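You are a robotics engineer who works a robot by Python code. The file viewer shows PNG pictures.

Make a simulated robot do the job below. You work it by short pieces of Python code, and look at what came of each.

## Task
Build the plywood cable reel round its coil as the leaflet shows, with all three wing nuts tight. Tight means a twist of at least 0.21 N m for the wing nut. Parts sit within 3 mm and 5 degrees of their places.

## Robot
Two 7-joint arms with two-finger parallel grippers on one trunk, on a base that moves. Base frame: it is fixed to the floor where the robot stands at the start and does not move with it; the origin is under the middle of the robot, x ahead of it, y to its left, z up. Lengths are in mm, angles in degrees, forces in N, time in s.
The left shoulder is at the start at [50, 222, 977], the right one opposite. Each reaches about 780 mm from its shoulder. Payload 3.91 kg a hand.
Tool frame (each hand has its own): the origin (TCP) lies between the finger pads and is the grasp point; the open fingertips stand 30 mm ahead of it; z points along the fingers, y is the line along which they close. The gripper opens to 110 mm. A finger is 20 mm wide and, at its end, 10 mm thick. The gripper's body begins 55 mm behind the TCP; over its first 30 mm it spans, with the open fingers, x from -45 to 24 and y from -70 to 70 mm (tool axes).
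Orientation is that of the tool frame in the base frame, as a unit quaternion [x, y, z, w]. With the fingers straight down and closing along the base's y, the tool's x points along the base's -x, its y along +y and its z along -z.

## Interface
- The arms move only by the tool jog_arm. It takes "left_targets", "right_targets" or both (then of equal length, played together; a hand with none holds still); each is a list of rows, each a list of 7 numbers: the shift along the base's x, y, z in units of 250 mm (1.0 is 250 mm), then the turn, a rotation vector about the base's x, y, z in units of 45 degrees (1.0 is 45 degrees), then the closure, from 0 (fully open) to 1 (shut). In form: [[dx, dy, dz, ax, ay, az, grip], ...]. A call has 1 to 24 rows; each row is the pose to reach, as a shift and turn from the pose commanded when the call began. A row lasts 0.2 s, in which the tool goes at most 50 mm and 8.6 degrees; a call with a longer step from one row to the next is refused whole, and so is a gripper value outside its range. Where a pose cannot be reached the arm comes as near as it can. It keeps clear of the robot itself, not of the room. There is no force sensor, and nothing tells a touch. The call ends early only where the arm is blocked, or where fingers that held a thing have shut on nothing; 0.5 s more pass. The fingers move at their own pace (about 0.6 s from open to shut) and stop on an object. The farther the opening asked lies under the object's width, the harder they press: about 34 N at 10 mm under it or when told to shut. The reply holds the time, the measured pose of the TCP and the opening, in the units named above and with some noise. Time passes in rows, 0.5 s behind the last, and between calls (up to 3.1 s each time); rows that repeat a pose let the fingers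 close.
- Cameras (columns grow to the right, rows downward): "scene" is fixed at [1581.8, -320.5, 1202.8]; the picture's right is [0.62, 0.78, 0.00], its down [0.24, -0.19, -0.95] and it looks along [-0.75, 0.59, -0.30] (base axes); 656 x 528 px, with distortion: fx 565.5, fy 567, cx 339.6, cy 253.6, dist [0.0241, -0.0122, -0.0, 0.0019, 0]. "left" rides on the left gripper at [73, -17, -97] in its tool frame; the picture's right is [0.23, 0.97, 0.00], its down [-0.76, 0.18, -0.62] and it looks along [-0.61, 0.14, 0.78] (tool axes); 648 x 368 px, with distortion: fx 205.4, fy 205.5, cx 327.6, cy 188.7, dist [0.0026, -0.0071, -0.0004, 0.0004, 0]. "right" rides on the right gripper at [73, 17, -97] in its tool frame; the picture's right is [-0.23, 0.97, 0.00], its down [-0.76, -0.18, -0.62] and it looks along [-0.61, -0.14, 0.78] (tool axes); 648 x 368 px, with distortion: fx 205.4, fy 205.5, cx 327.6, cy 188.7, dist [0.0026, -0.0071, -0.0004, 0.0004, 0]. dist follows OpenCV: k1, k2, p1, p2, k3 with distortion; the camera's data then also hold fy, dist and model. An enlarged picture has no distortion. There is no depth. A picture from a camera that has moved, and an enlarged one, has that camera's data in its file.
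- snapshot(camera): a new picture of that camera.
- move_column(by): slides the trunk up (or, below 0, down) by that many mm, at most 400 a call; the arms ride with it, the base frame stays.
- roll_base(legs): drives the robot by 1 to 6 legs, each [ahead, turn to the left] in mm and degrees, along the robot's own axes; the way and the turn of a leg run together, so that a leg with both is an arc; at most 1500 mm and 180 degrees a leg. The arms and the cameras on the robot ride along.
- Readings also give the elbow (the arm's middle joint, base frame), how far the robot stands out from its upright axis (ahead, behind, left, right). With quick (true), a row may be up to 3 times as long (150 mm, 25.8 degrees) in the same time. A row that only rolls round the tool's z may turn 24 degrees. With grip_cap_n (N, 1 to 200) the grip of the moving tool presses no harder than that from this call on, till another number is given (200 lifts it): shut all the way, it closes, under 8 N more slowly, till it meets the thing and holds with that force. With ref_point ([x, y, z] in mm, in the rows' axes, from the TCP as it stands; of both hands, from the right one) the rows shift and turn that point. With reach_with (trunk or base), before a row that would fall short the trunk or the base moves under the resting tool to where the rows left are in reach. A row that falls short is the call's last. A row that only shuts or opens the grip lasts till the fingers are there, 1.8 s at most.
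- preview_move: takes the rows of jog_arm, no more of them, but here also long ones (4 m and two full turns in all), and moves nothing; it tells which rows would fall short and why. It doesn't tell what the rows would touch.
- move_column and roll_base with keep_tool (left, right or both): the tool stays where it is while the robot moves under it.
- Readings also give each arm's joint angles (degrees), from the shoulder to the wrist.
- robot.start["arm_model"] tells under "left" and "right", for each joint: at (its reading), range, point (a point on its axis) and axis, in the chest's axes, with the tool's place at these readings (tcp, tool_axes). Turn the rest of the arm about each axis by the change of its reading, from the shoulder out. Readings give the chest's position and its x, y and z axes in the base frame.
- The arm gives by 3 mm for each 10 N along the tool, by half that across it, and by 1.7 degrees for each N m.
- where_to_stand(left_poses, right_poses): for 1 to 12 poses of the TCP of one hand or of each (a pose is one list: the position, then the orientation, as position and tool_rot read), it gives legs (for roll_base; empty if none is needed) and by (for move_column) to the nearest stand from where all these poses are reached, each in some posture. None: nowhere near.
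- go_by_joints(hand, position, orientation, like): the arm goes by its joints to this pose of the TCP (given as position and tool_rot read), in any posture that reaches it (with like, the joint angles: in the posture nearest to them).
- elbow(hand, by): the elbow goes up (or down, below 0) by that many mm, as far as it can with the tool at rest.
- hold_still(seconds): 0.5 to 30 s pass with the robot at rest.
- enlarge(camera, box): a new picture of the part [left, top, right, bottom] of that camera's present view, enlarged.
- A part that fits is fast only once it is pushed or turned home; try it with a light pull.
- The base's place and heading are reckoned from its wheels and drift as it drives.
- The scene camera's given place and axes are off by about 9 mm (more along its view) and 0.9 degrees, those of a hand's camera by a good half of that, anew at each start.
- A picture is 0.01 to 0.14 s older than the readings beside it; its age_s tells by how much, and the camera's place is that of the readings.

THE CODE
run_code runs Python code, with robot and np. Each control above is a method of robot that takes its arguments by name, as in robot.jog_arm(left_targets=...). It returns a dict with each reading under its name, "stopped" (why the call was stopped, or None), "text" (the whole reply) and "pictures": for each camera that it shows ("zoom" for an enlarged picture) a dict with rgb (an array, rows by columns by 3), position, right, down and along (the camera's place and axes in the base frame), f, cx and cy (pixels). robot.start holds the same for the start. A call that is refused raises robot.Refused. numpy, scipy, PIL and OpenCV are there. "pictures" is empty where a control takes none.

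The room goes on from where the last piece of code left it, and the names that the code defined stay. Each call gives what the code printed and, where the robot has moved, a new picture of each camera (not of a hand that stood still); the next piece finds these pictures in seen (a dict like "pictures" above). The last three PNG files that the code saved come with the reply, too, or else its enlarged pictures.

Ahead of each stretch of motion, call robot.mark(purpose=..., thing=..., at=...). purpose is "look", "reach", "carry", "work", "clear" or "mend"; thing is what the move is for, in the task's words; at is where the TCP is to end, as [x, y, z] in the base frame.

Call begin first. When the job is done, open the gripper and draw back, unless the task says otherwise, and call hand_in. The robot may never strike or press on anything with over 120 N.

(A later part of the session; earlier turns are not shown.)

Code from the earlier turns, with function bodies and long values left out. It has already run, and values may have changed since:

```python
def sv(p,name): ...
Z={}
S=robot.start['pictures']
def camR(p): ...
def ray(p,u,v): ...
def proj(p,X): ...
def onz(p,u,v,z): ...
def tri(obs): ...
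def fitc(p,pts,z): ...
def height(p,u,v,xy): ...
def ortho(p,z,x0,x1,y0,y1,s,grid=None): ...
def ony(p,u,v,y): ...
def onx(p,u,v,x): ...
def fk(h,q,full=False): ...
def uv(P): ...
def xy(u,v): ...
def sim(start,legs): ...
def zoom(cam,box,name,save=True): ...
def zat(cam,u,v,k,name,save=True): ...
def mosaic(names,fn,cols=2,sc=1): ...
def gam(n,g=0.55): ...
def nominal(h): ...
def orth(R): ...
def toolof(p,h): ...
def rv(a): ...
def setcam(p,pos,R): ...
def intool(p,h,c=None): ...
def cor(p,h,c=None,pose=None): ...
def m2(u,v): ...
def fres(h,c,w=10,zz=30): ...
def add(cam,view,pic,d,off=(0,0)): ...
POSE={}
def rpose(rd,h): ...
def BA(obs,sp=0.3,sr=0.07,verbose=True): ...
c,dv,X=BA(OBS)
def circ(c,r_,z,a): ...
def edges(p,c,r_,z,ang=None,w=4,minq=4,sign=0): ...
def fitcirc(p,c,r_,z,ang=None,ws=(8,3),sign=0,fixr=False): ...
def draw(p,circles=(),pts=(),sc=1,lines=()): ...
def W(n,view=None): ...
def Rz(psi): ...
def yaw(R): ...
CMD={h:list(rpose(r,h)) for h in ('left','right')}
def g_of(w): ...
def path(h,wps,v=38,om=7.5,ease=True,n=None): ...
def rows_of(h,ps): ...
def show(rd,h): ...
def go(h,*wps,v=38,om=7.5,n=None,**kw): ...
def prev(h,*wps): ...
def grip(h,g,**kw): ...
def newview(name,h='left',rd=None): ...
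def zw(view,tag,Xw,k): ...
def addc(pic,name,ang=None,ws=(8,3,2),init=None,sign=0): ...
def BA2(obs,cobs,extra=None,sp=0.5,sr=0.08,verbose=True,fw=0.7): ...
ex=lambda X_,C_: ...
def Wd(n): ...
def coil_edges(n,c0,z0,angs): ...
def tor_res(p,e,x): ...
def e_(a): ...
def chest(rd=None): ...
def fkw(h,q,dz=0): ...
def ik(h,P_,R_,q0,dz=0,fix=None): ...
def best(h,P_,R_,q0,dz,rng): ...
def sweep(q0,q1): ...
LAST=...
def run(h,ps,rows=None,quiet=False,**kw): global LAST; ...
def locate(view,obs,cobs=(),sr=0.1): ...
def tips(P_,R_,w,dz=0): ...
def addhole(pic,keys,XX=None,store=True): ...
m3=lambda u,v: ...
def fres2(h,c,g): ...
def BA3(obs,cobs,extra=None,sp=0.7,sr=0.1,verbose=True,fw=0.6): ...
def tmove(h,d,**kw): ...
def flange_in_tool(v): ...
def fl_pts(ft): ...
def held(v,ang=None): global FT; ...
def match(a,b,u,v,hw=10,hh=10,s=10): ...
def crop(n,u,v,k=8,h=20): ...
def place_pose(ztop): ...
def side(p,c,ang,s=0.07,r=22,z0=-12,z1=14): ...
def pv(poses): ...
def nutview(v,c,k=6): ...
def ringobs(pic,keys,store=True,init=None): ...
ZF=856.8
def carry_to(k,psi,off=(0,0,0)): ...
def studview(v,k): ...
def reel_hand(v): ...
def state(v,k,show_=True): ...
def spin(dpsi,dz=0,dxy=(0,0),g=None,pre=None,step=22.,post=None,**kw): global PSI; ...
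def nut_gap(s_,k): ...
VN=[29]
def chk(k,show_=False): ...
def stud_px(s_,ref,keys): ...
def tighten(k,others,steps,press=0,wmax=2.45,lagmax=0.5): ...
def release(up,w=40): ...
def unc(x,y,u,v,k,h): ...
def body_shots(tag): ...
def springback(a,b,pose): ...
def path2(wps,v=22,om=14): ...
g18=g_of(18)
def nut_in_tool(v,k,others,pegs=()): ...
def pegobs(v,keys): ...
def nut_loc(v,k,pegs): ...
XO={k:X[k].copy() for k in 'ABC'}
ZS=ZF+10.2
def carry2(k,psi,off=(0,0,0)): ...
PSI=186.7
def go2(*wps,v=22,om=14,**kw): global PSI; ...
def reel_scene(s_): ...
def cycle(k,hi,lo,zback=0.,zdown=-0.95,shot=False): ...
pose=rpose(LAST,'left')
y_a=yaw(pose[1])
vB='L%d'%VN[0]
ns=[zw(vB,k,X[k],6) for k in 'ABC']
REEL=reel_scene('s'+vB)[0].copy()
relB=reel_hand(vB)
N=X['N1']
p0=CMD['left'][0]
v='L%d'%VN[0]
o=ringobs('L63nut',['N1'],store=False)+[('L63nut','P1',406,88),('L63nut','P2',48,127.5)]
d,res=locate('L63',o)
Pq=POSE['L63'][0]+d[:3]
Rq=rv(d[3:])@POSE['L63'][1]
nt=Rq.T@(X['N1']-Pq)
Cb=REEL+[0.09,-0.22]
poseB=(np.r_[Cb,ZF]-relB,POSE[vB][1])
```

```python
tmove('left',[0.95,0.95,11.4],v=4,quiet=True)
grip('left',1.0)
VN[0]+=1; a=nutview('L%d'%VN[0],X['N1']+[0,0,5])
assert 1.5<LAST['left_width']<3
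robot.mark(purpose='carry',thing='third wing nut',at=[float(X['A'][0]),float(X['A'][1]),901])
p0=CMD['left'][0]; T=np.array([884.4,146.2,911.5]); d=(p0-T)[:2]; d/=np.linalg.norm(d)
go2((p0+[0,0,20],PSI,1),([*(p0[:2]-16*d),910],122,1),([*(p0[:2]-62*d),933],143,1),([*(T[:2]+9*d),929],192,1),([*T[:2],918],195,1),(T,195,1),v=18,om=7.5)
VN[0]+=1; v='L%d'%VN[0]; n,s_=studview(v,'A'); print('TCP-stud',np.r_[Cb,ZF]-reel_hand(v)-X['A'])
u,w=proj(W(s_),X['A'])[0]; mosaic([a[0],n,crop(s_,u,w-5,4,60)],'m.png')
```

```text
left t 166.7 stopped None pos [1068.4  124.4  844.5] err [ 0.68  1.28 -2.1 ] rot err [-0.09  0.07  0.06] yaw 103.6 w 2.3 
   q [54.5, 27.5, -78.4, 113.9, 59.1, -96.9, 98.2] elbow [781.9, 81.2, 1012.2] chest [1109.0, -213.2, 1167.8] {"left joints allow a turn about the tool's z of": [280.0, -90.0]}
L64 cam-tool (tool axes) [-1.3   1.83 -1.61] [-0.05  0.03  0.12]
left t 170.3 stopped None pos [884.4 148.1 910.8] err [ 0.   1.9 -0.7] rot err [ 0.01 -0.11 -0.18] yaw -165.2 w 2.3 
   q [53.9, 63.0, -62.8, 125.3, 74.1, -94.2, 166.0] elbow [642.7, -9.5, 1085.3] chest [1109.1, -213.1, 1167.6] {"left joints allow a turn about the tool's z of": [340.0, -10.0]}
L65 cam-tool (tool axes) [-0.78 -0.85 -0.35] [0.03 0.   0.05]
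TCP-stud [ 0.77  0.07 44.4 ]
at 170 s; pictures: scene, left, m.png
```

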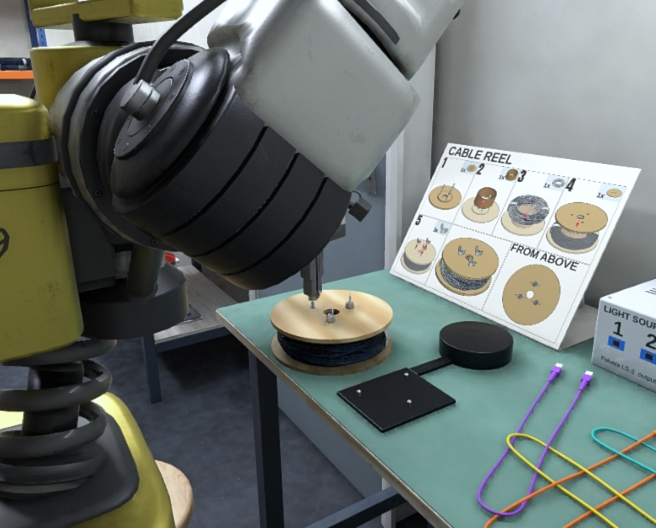

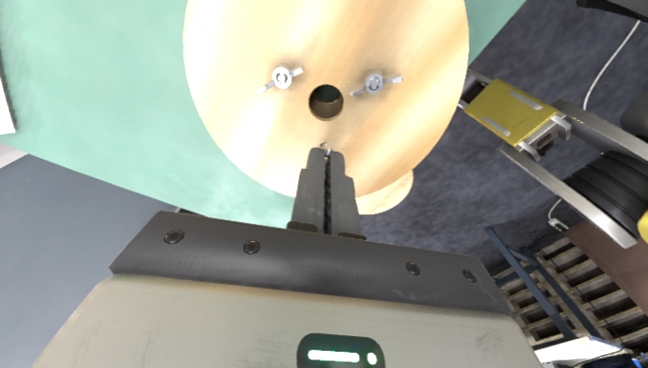

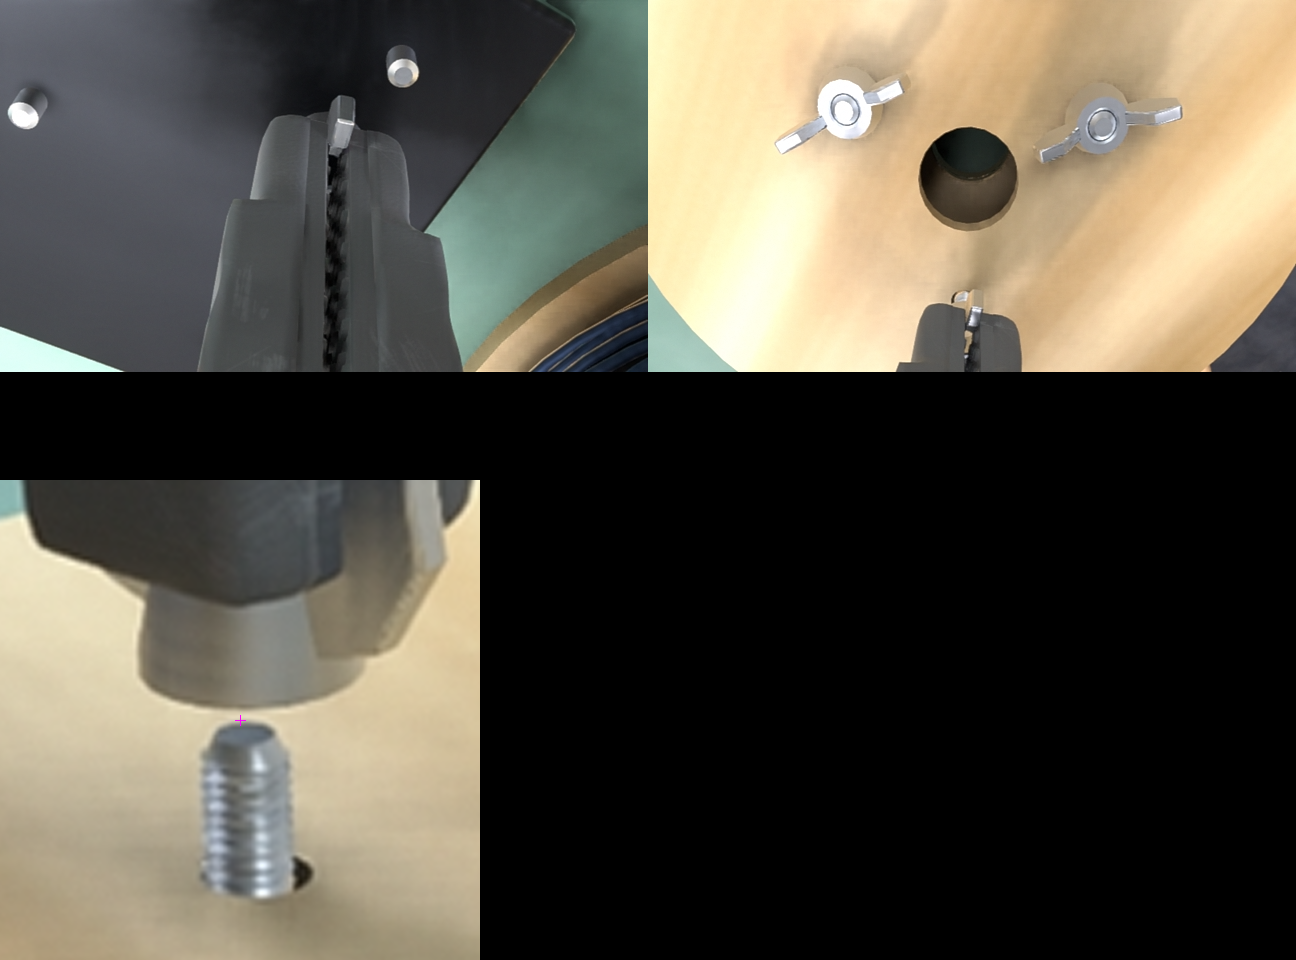

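```python
p0=CMD['left'][0]
go2((p0+[-0.2,-0.6,-2.5],195,1),(p0+[-0.2,-0.6,-11.8],195,1),v=2.4,quiet=True)
g,t=chk('A',True); assert t[2]<902
YAW=PSI; P_=CMD['left'][0]; pv([(P_,a) for a in (100,10,-80,-137,-60,30,120,197)])
robot.mark(purpose='work',thing='third wing nut',at=[float(X['A'][0]),float(X['A'][1]),897])
spin(-332,dz=-0.2,step=19,quiet=True); g,t=chk('A',True); print(LAST['left_joint angles'],LAST['left_elbow'])
```

```text
L66 cam-tool (tool axes) [-0.   -0.36 -1.12] [0.12 0.03 0.  ]
L66 TCP-stud [ 0.16 -0.13] TCP z 900.04 z-cmd 0.34 | reel shift [ 0.15 -0.14] [ 0.05 -0.04]
   gap 3.9 width 2.3 yaw lag -0.30 cam lag -0.30 psi 195.0
every row is in reach
L67 cam-tool (tool axes) [-0.83 -1.44  0.94] [-0.06  0.07 -0.18]
L67 TCP-stud [ 0.16 -0.19] TCP z 899.04 z-cmd -0.46 | reel shift [ 0.17 -0.14] [ 0.07 -0.04]
   gap 2.95 width 2.3 yaw lag 0.18 cam lag 0.35 psi -137.0
[67.7, 65.0, -81.2, 124.9, 75.6, -85.9, -163.5] [635.9, 1.0, 1113.4]
at 176 s; pictures: scene, left, m.png
```

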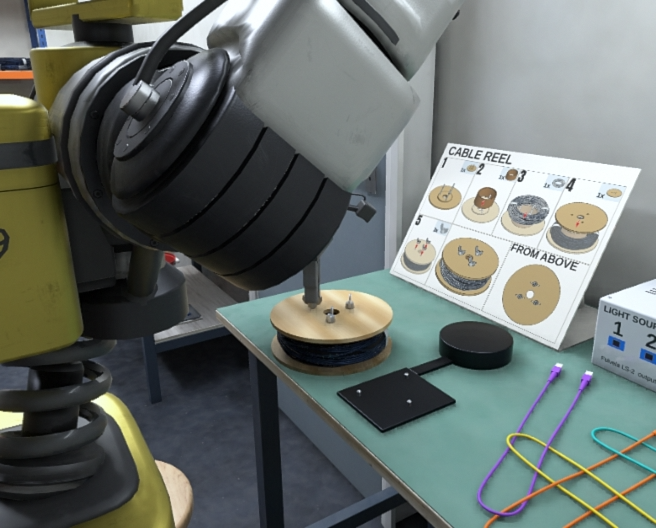

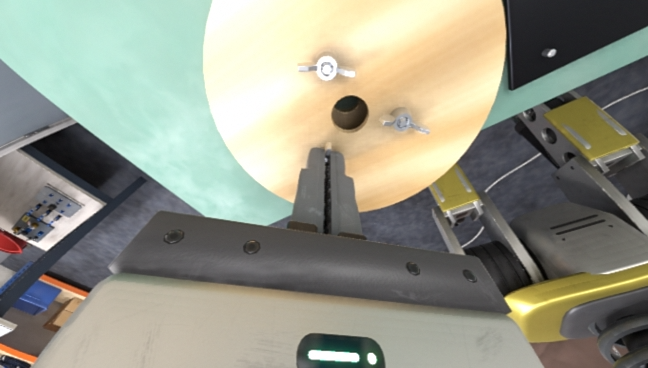

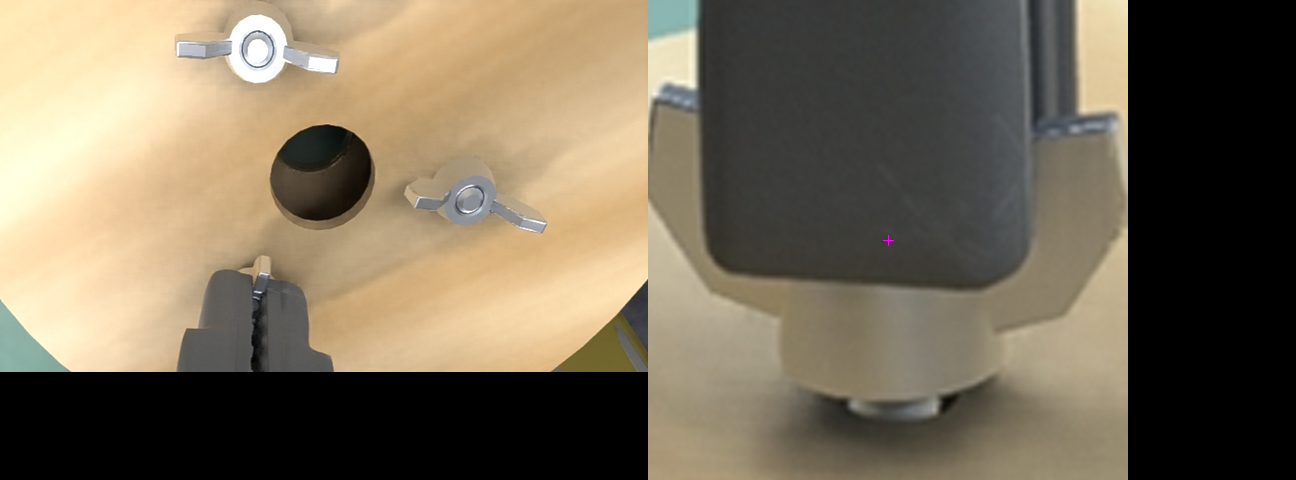

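```python
g,t=cycle('A',197,-137,zback=0.8)
g,t=cycle('A',197,-137,zback=0.); assert g>0.7
g,t=cycle('A',197,-135,zback=0.2,zdown=-0.7)
```

```text
L68 cam-tool (tool axes) [-0.89 -1.24 -1.46] [-0.07  0.03 -0.01]
L68 TCP-stud [ 0.38 -0.11] TCP z 898.40 z-cmd -0.95 | reel shift [ 0.95 -0.49] [ 0.85 -0.39]
   gap 1.9 width 2.1 yaw lag -0.29 cam lag -0.28 psi -137.0
L69 cam-tool (tool axes) [-0.86 -0.14 -1.85] [-0.03 -0.05  0.09]
L69 TCP-stud [ 0.05 -0.37] TCP z 897.70 z-cmd -0.70 | reel shift [ 0.91 -0.53] [ 0.81 -0.43]
   gap 0.95 width 2.0 yaw lag -0.18 cam lag -0.28 psi -137.0
L70 cam-tool (tool axes) [-0.05 -0.45  1.23] [ 0.02 -0.06  0.16]
L70 TCP-stud [ 0.07 -0.12] TCP z 896.86 z-cmd -1.04 | reel shift [ 0.83 -0.56] [ 0.73 -0.46]
   gap 0.05 width 2.3 yaw lag -0.08 cam lag -0.24 psi -135.0
at 201 s; pictures: scene, m.png
```

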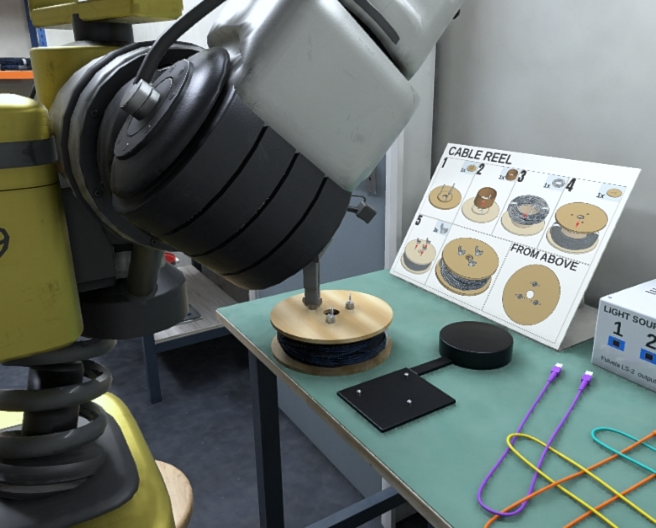

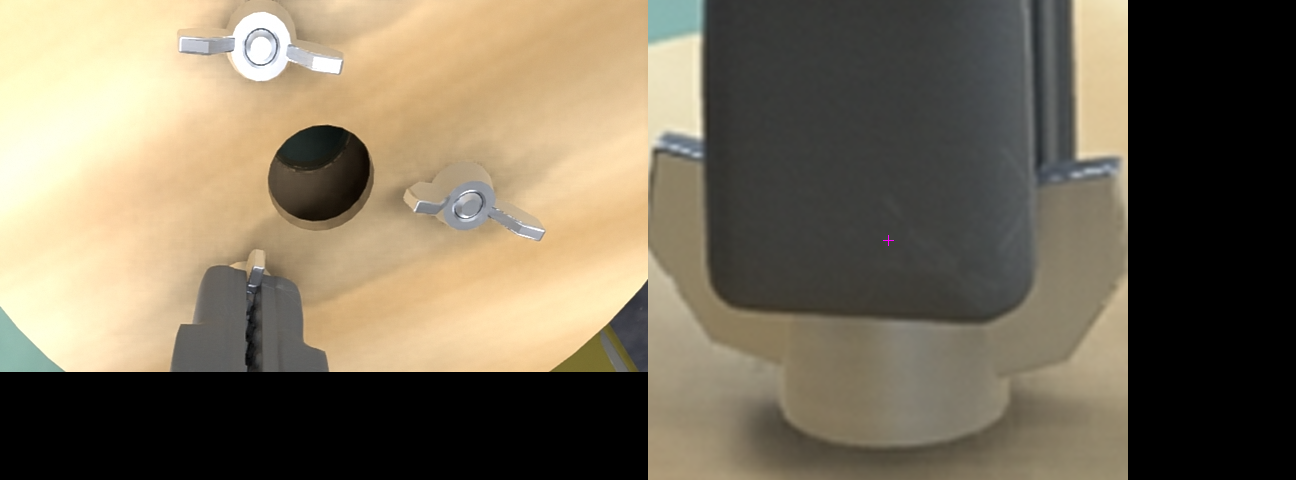

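```python
grip('left',g_of(40),quiet=True)
spin(180,dz=0.7,dxy=(0.3,0),post=1.0,quiet=True); g,t=chk('A')
assert LAST['left_width']<2.9
tighten('A','BC',[55,25,12,12,12,12],press=3.5,wmax=3.0,lagmax=0.55)
```

```text
L71 cam-tool (tool axes) [ 0.96  0.49 -0.66] [-0.09 -0.06  0.01]
L71 TCP-stud [0.16 0.8 ] TCP z 897.77 z-cmd -0.83 | reel shift [ 1.01 -0.78] [ 0.91 -0.68]
   gap -0.0 width 2.1 yaw lag -0.08 cam lag -0.09 psi 45.0
L72 cam-tool (tool axes) [ 0.97 -0.58  0.13] [-0.05  0.12  0.16]
L72 TCP-stud [0.7  0.39] TCP z 897.60 z-cmd 2.65 | reel shift [ 0.99 -0.78] [ 0.89 -0.68]
   gap -0.0 width 2.1 yaw lag 0.60 cam lag 0.43 psi -10.0
   moved {'B': array([ 0.05, -0.05,  0.98]), 'C': array([-0.05,  0.05,  0.99])} q7 -36.9
RESISTS
at 205 s; pictures: scene, left, m.png
```

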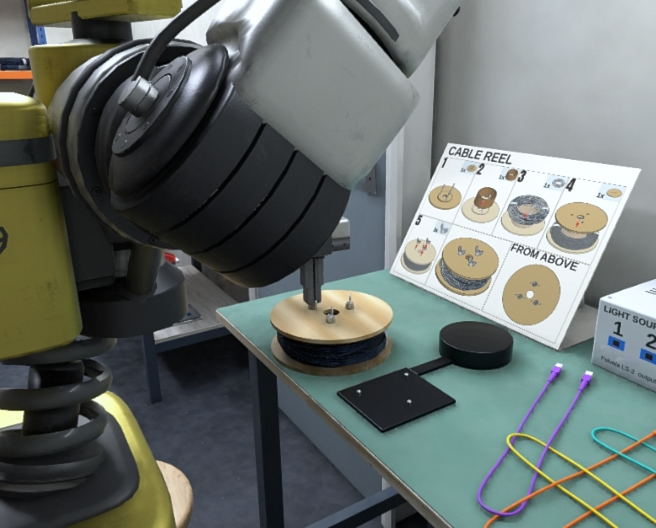

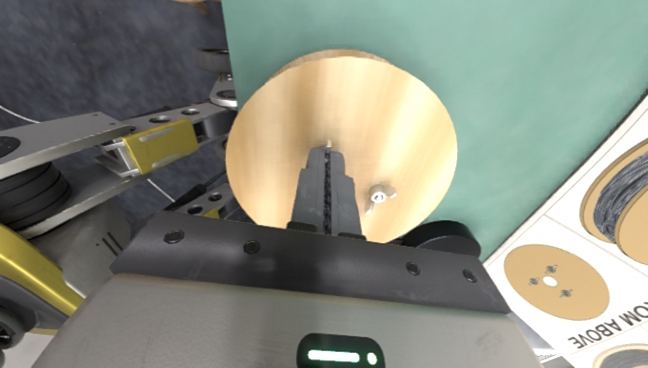

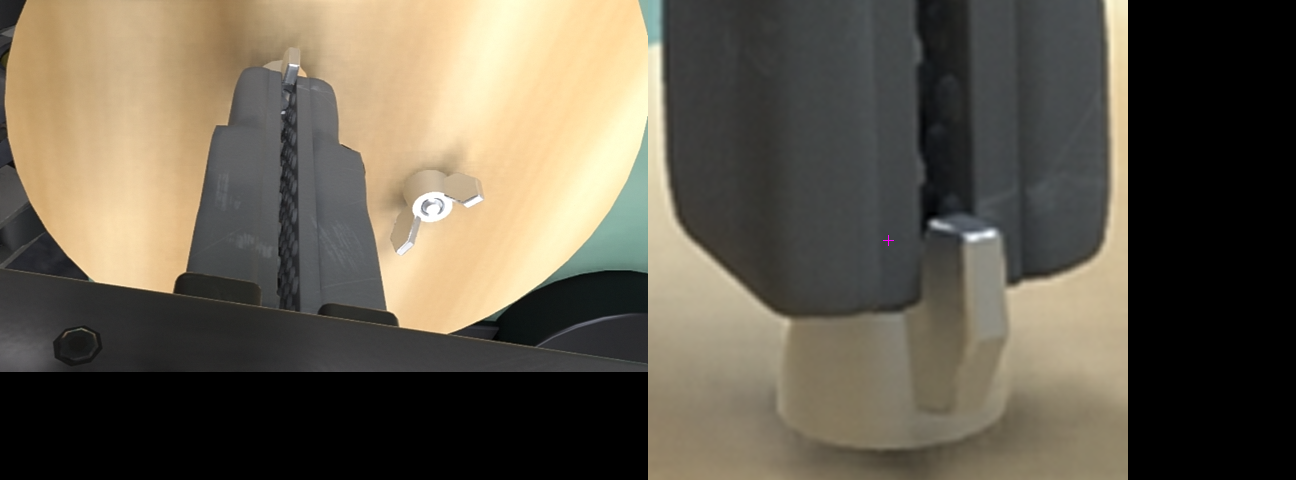

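```python
tighten('A','BC',[20],wmax=3.0)
body_shots('a'); pose=rpose(LAST,'left')
robot.mark(purpose='clear',thing='third wing nut',at=[885,146,920])
release(3.6,18); body_shots('b'); g,t=chk('A'); springback('a','b',pose); vA='L%d'%VN[0]
ns=[zw(vA,k,X[k],5) for k in 'ABC']; mosaic(ns+['s'+vA],'m.png',2)
```

```text
L73 cam-tool (tool axes) [ 0.45 -1.58 -1.79] [ 0.07 -0.17  0.15]
L73 TCP-stud [ 0.87 -0.06] TCP z 897.65 z-cmd 2.76 | reel shift [ 1.   -0.78] [ 0.9  -0.68]
   gap -0.0 width 2.2 yaw lag 0.93 cam lag 0.78 psi -30.0
   moved {'B': array([-0.15, -0.05,  0.99]), 'C': array([ 0.05, -0.05,  0.99])} q7 -56.4
RESISTS
L74 cam-tool (tool axes) [ 0.15 -0.39 -0.45] [ 0.06 -0.02 -0.1 ]
L74 TCP-stud [1.17 0.35] TCP z 897.35 z-cmd -1.15 | reel shift [ 0.99 -0.79] [ 0.89 -0.69]
   gap -0.0 width 18.3 yaw lag -0.27 cam lag -0.17 psi -30.0
spring-back [ 0.57  0.23 -0.13  0.04  0.02 -1.11] n 64 med 0.68 -> 0.65 N m
at 207 s; pictures: scene, left, m.png
```

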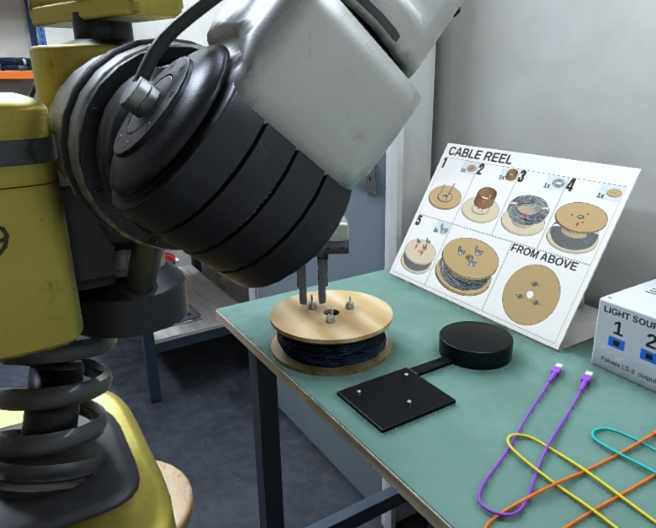

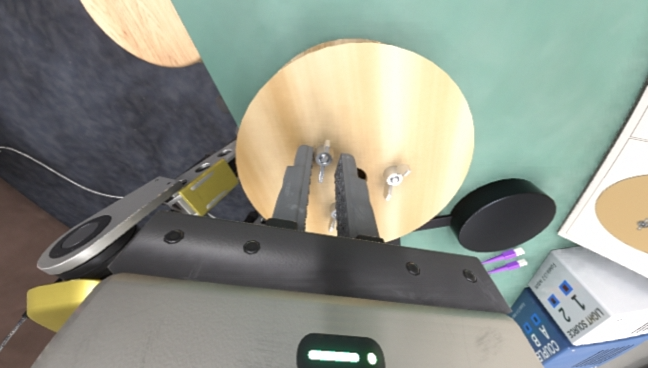

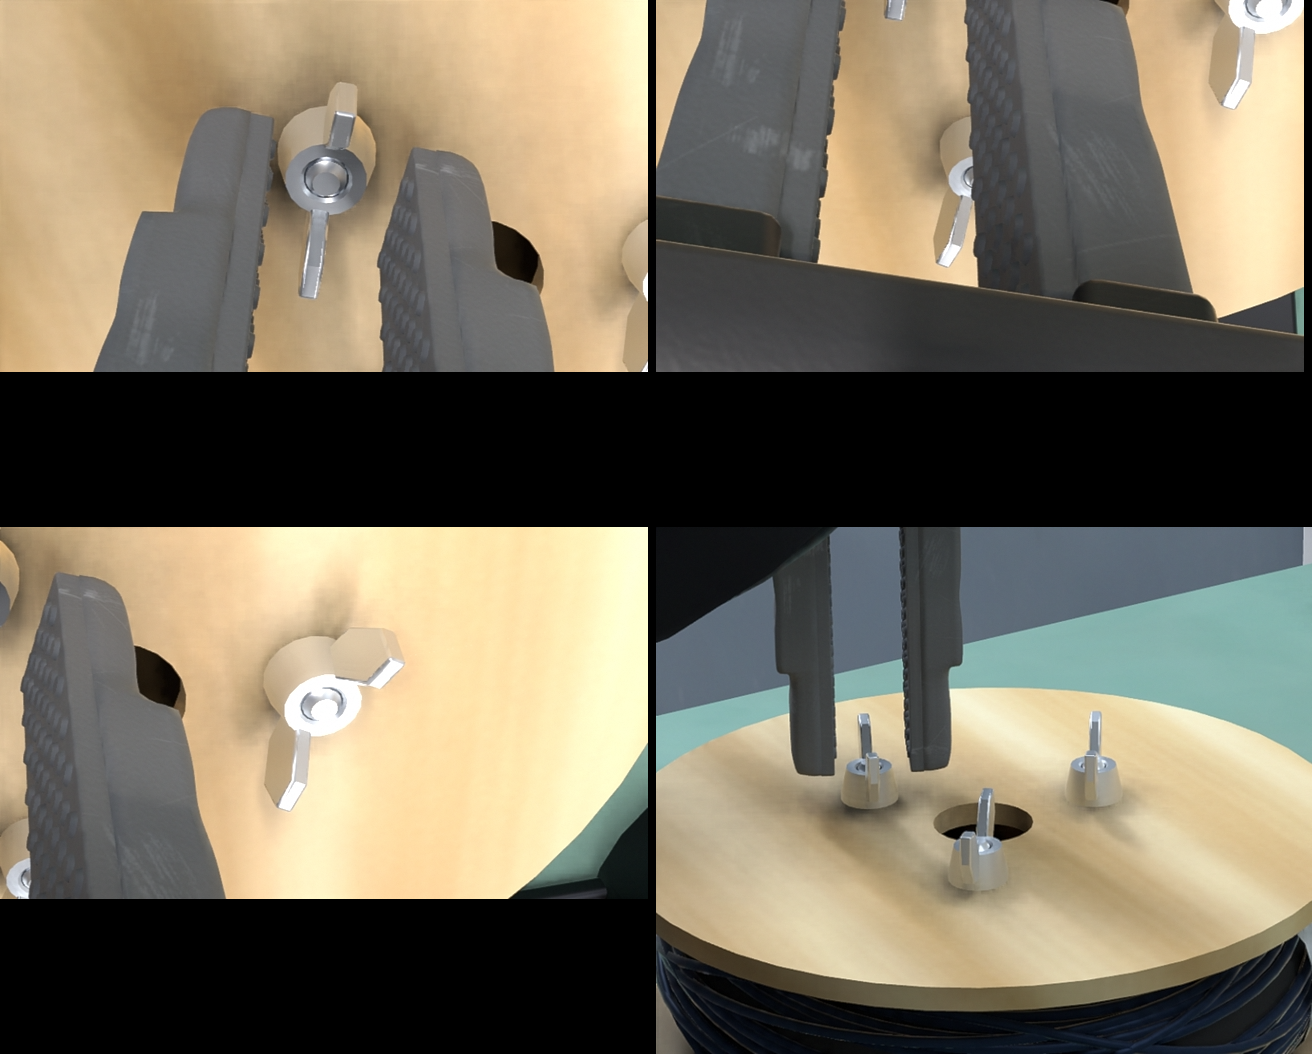

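```python
robot.mark(purpose='clear',thing='cable reel',at=[850,130,1010])
p0=CMD['left'][0]
go2((p0+[0,0,25],PSI,g18),([850,130,1010],PSI,0.),v=24)
VN[0]+=1; v='L%d'%VN[0]; newview(v); zoom('scene',[265,285,400,385],'fin',0); p=W('fin')
print('top',fitcirc(p,REEL,95,ZF,np.arange(-120,50,4),ws=(6,3,2),fixr=True),'base',fitcirc(p,REEL,95,805.7,np.arange(-115,40,4),ws=(5,3,2),fixr=True))
n=zw(v,'fin',[*REEL,ZF],3.5); rel=reel_hand(v); Cn=reel_scene('sL74')[0]
im=ortho(cor(Z[n],'left',pose=(np.r_[Cn,ZF]-rel,POSE[v][1])),874,850,985,105,225,0.22,20)
a=S['scene']['rgb'][130:528,380:656]; b=robot.snapshot(camera='scene')['pictures']['scene']['rgb'][130:528,380:656]
mosaic([draw(p,[(Cn,88,824)]),im,np.hstack([a,b]),np.abs(a.astype(int)-b.astype(int)).astype(np.uint8)],'m.png')
```

```text
left t 208.4 stopped None pos [ 850.1  131.7 1009. ] err [ 0.1  1.7 -1. ] rot err [ 0.31  0.27 -0.27] yaw -30.3 w 109.9 
   q [75.5, 73.1, -66.5, 129.9, 92.5, -100.0, -60.7] elbow [618.6, -29.0, 1147.7] chest [1108.7, -212.5, 1166.9] {"left joints allow a turn about the tool's z of": [110.0, -230.0]}
L75 cam-tool (tool axes) [ 0.07 -0.24 -0.39] [-0.01 -0.11  0.  ]
top (array([916.13, 161.25]), 95.0, 43, 0.06) base (array([915.71, 160.74]), 95.0, 39, 0.08)
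at 208 s; pictures: scene, left, m.png
```

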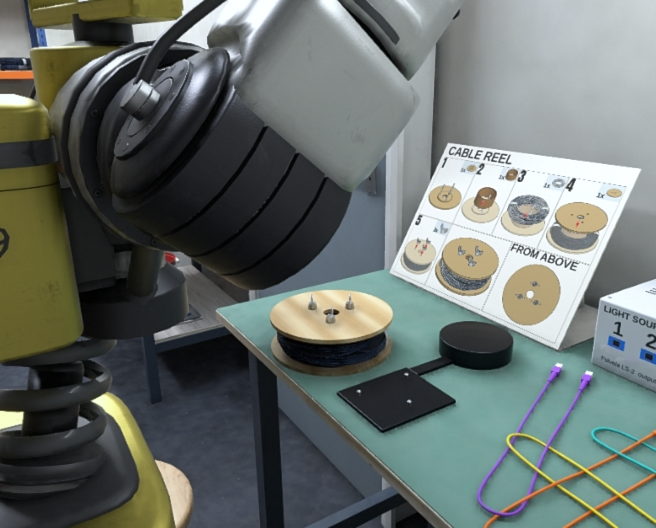

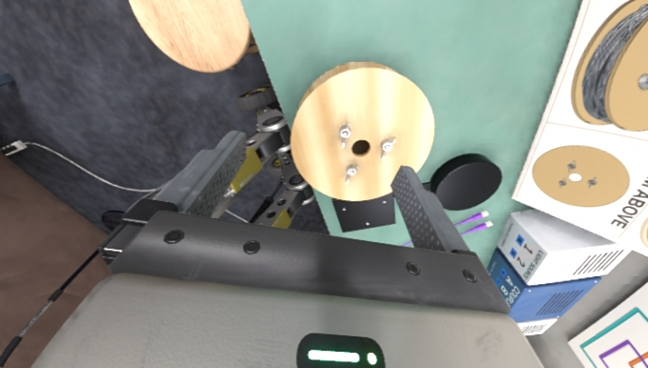

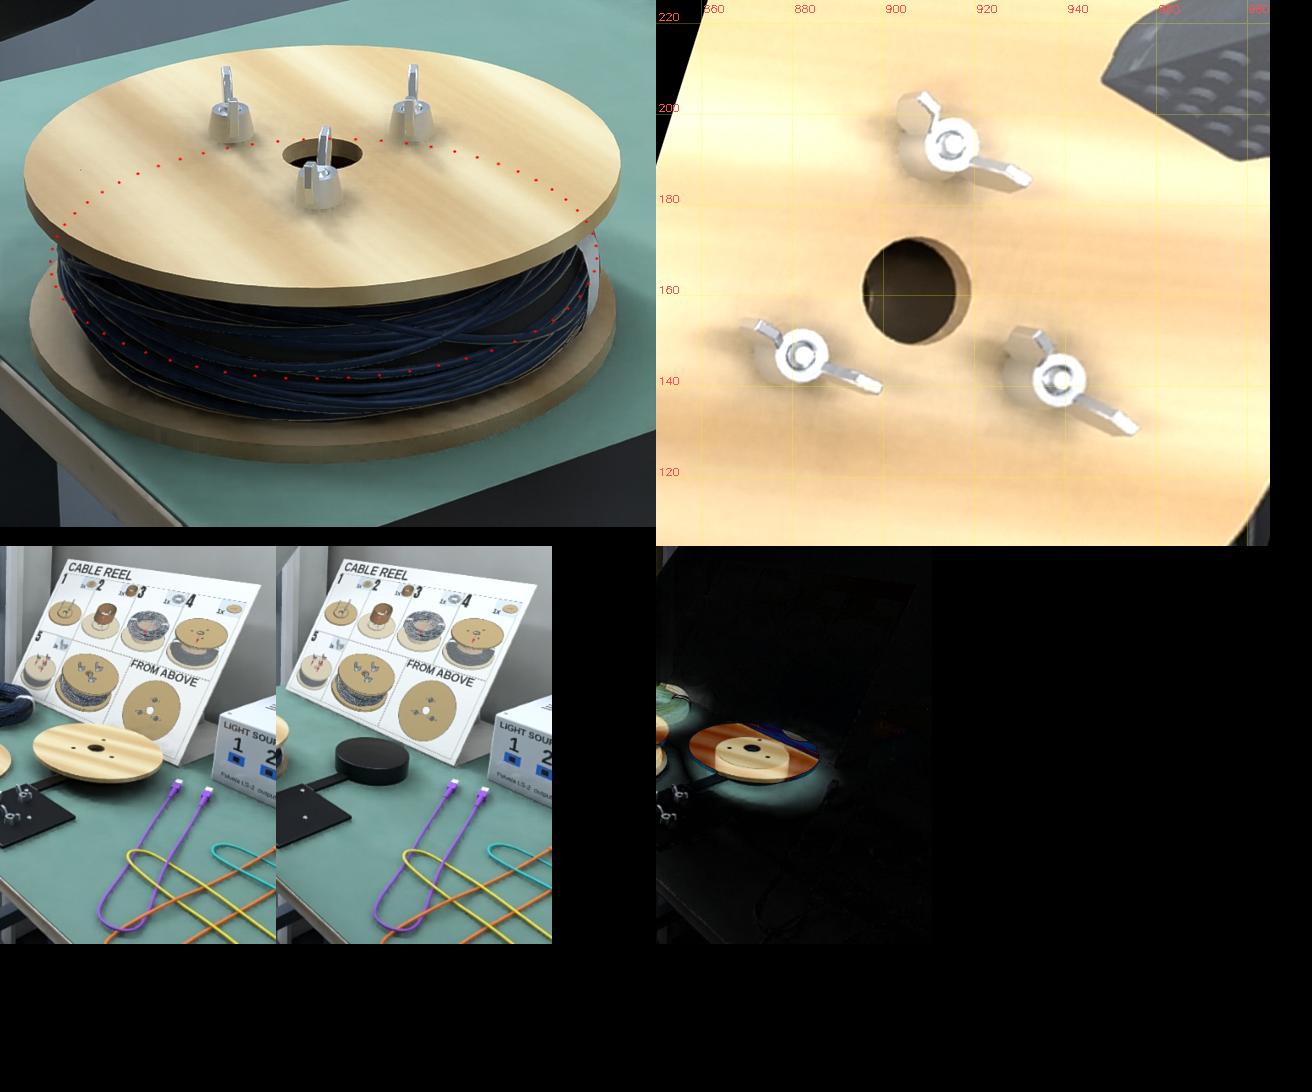

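Request:
hand_in()

```text
Handed in.
```

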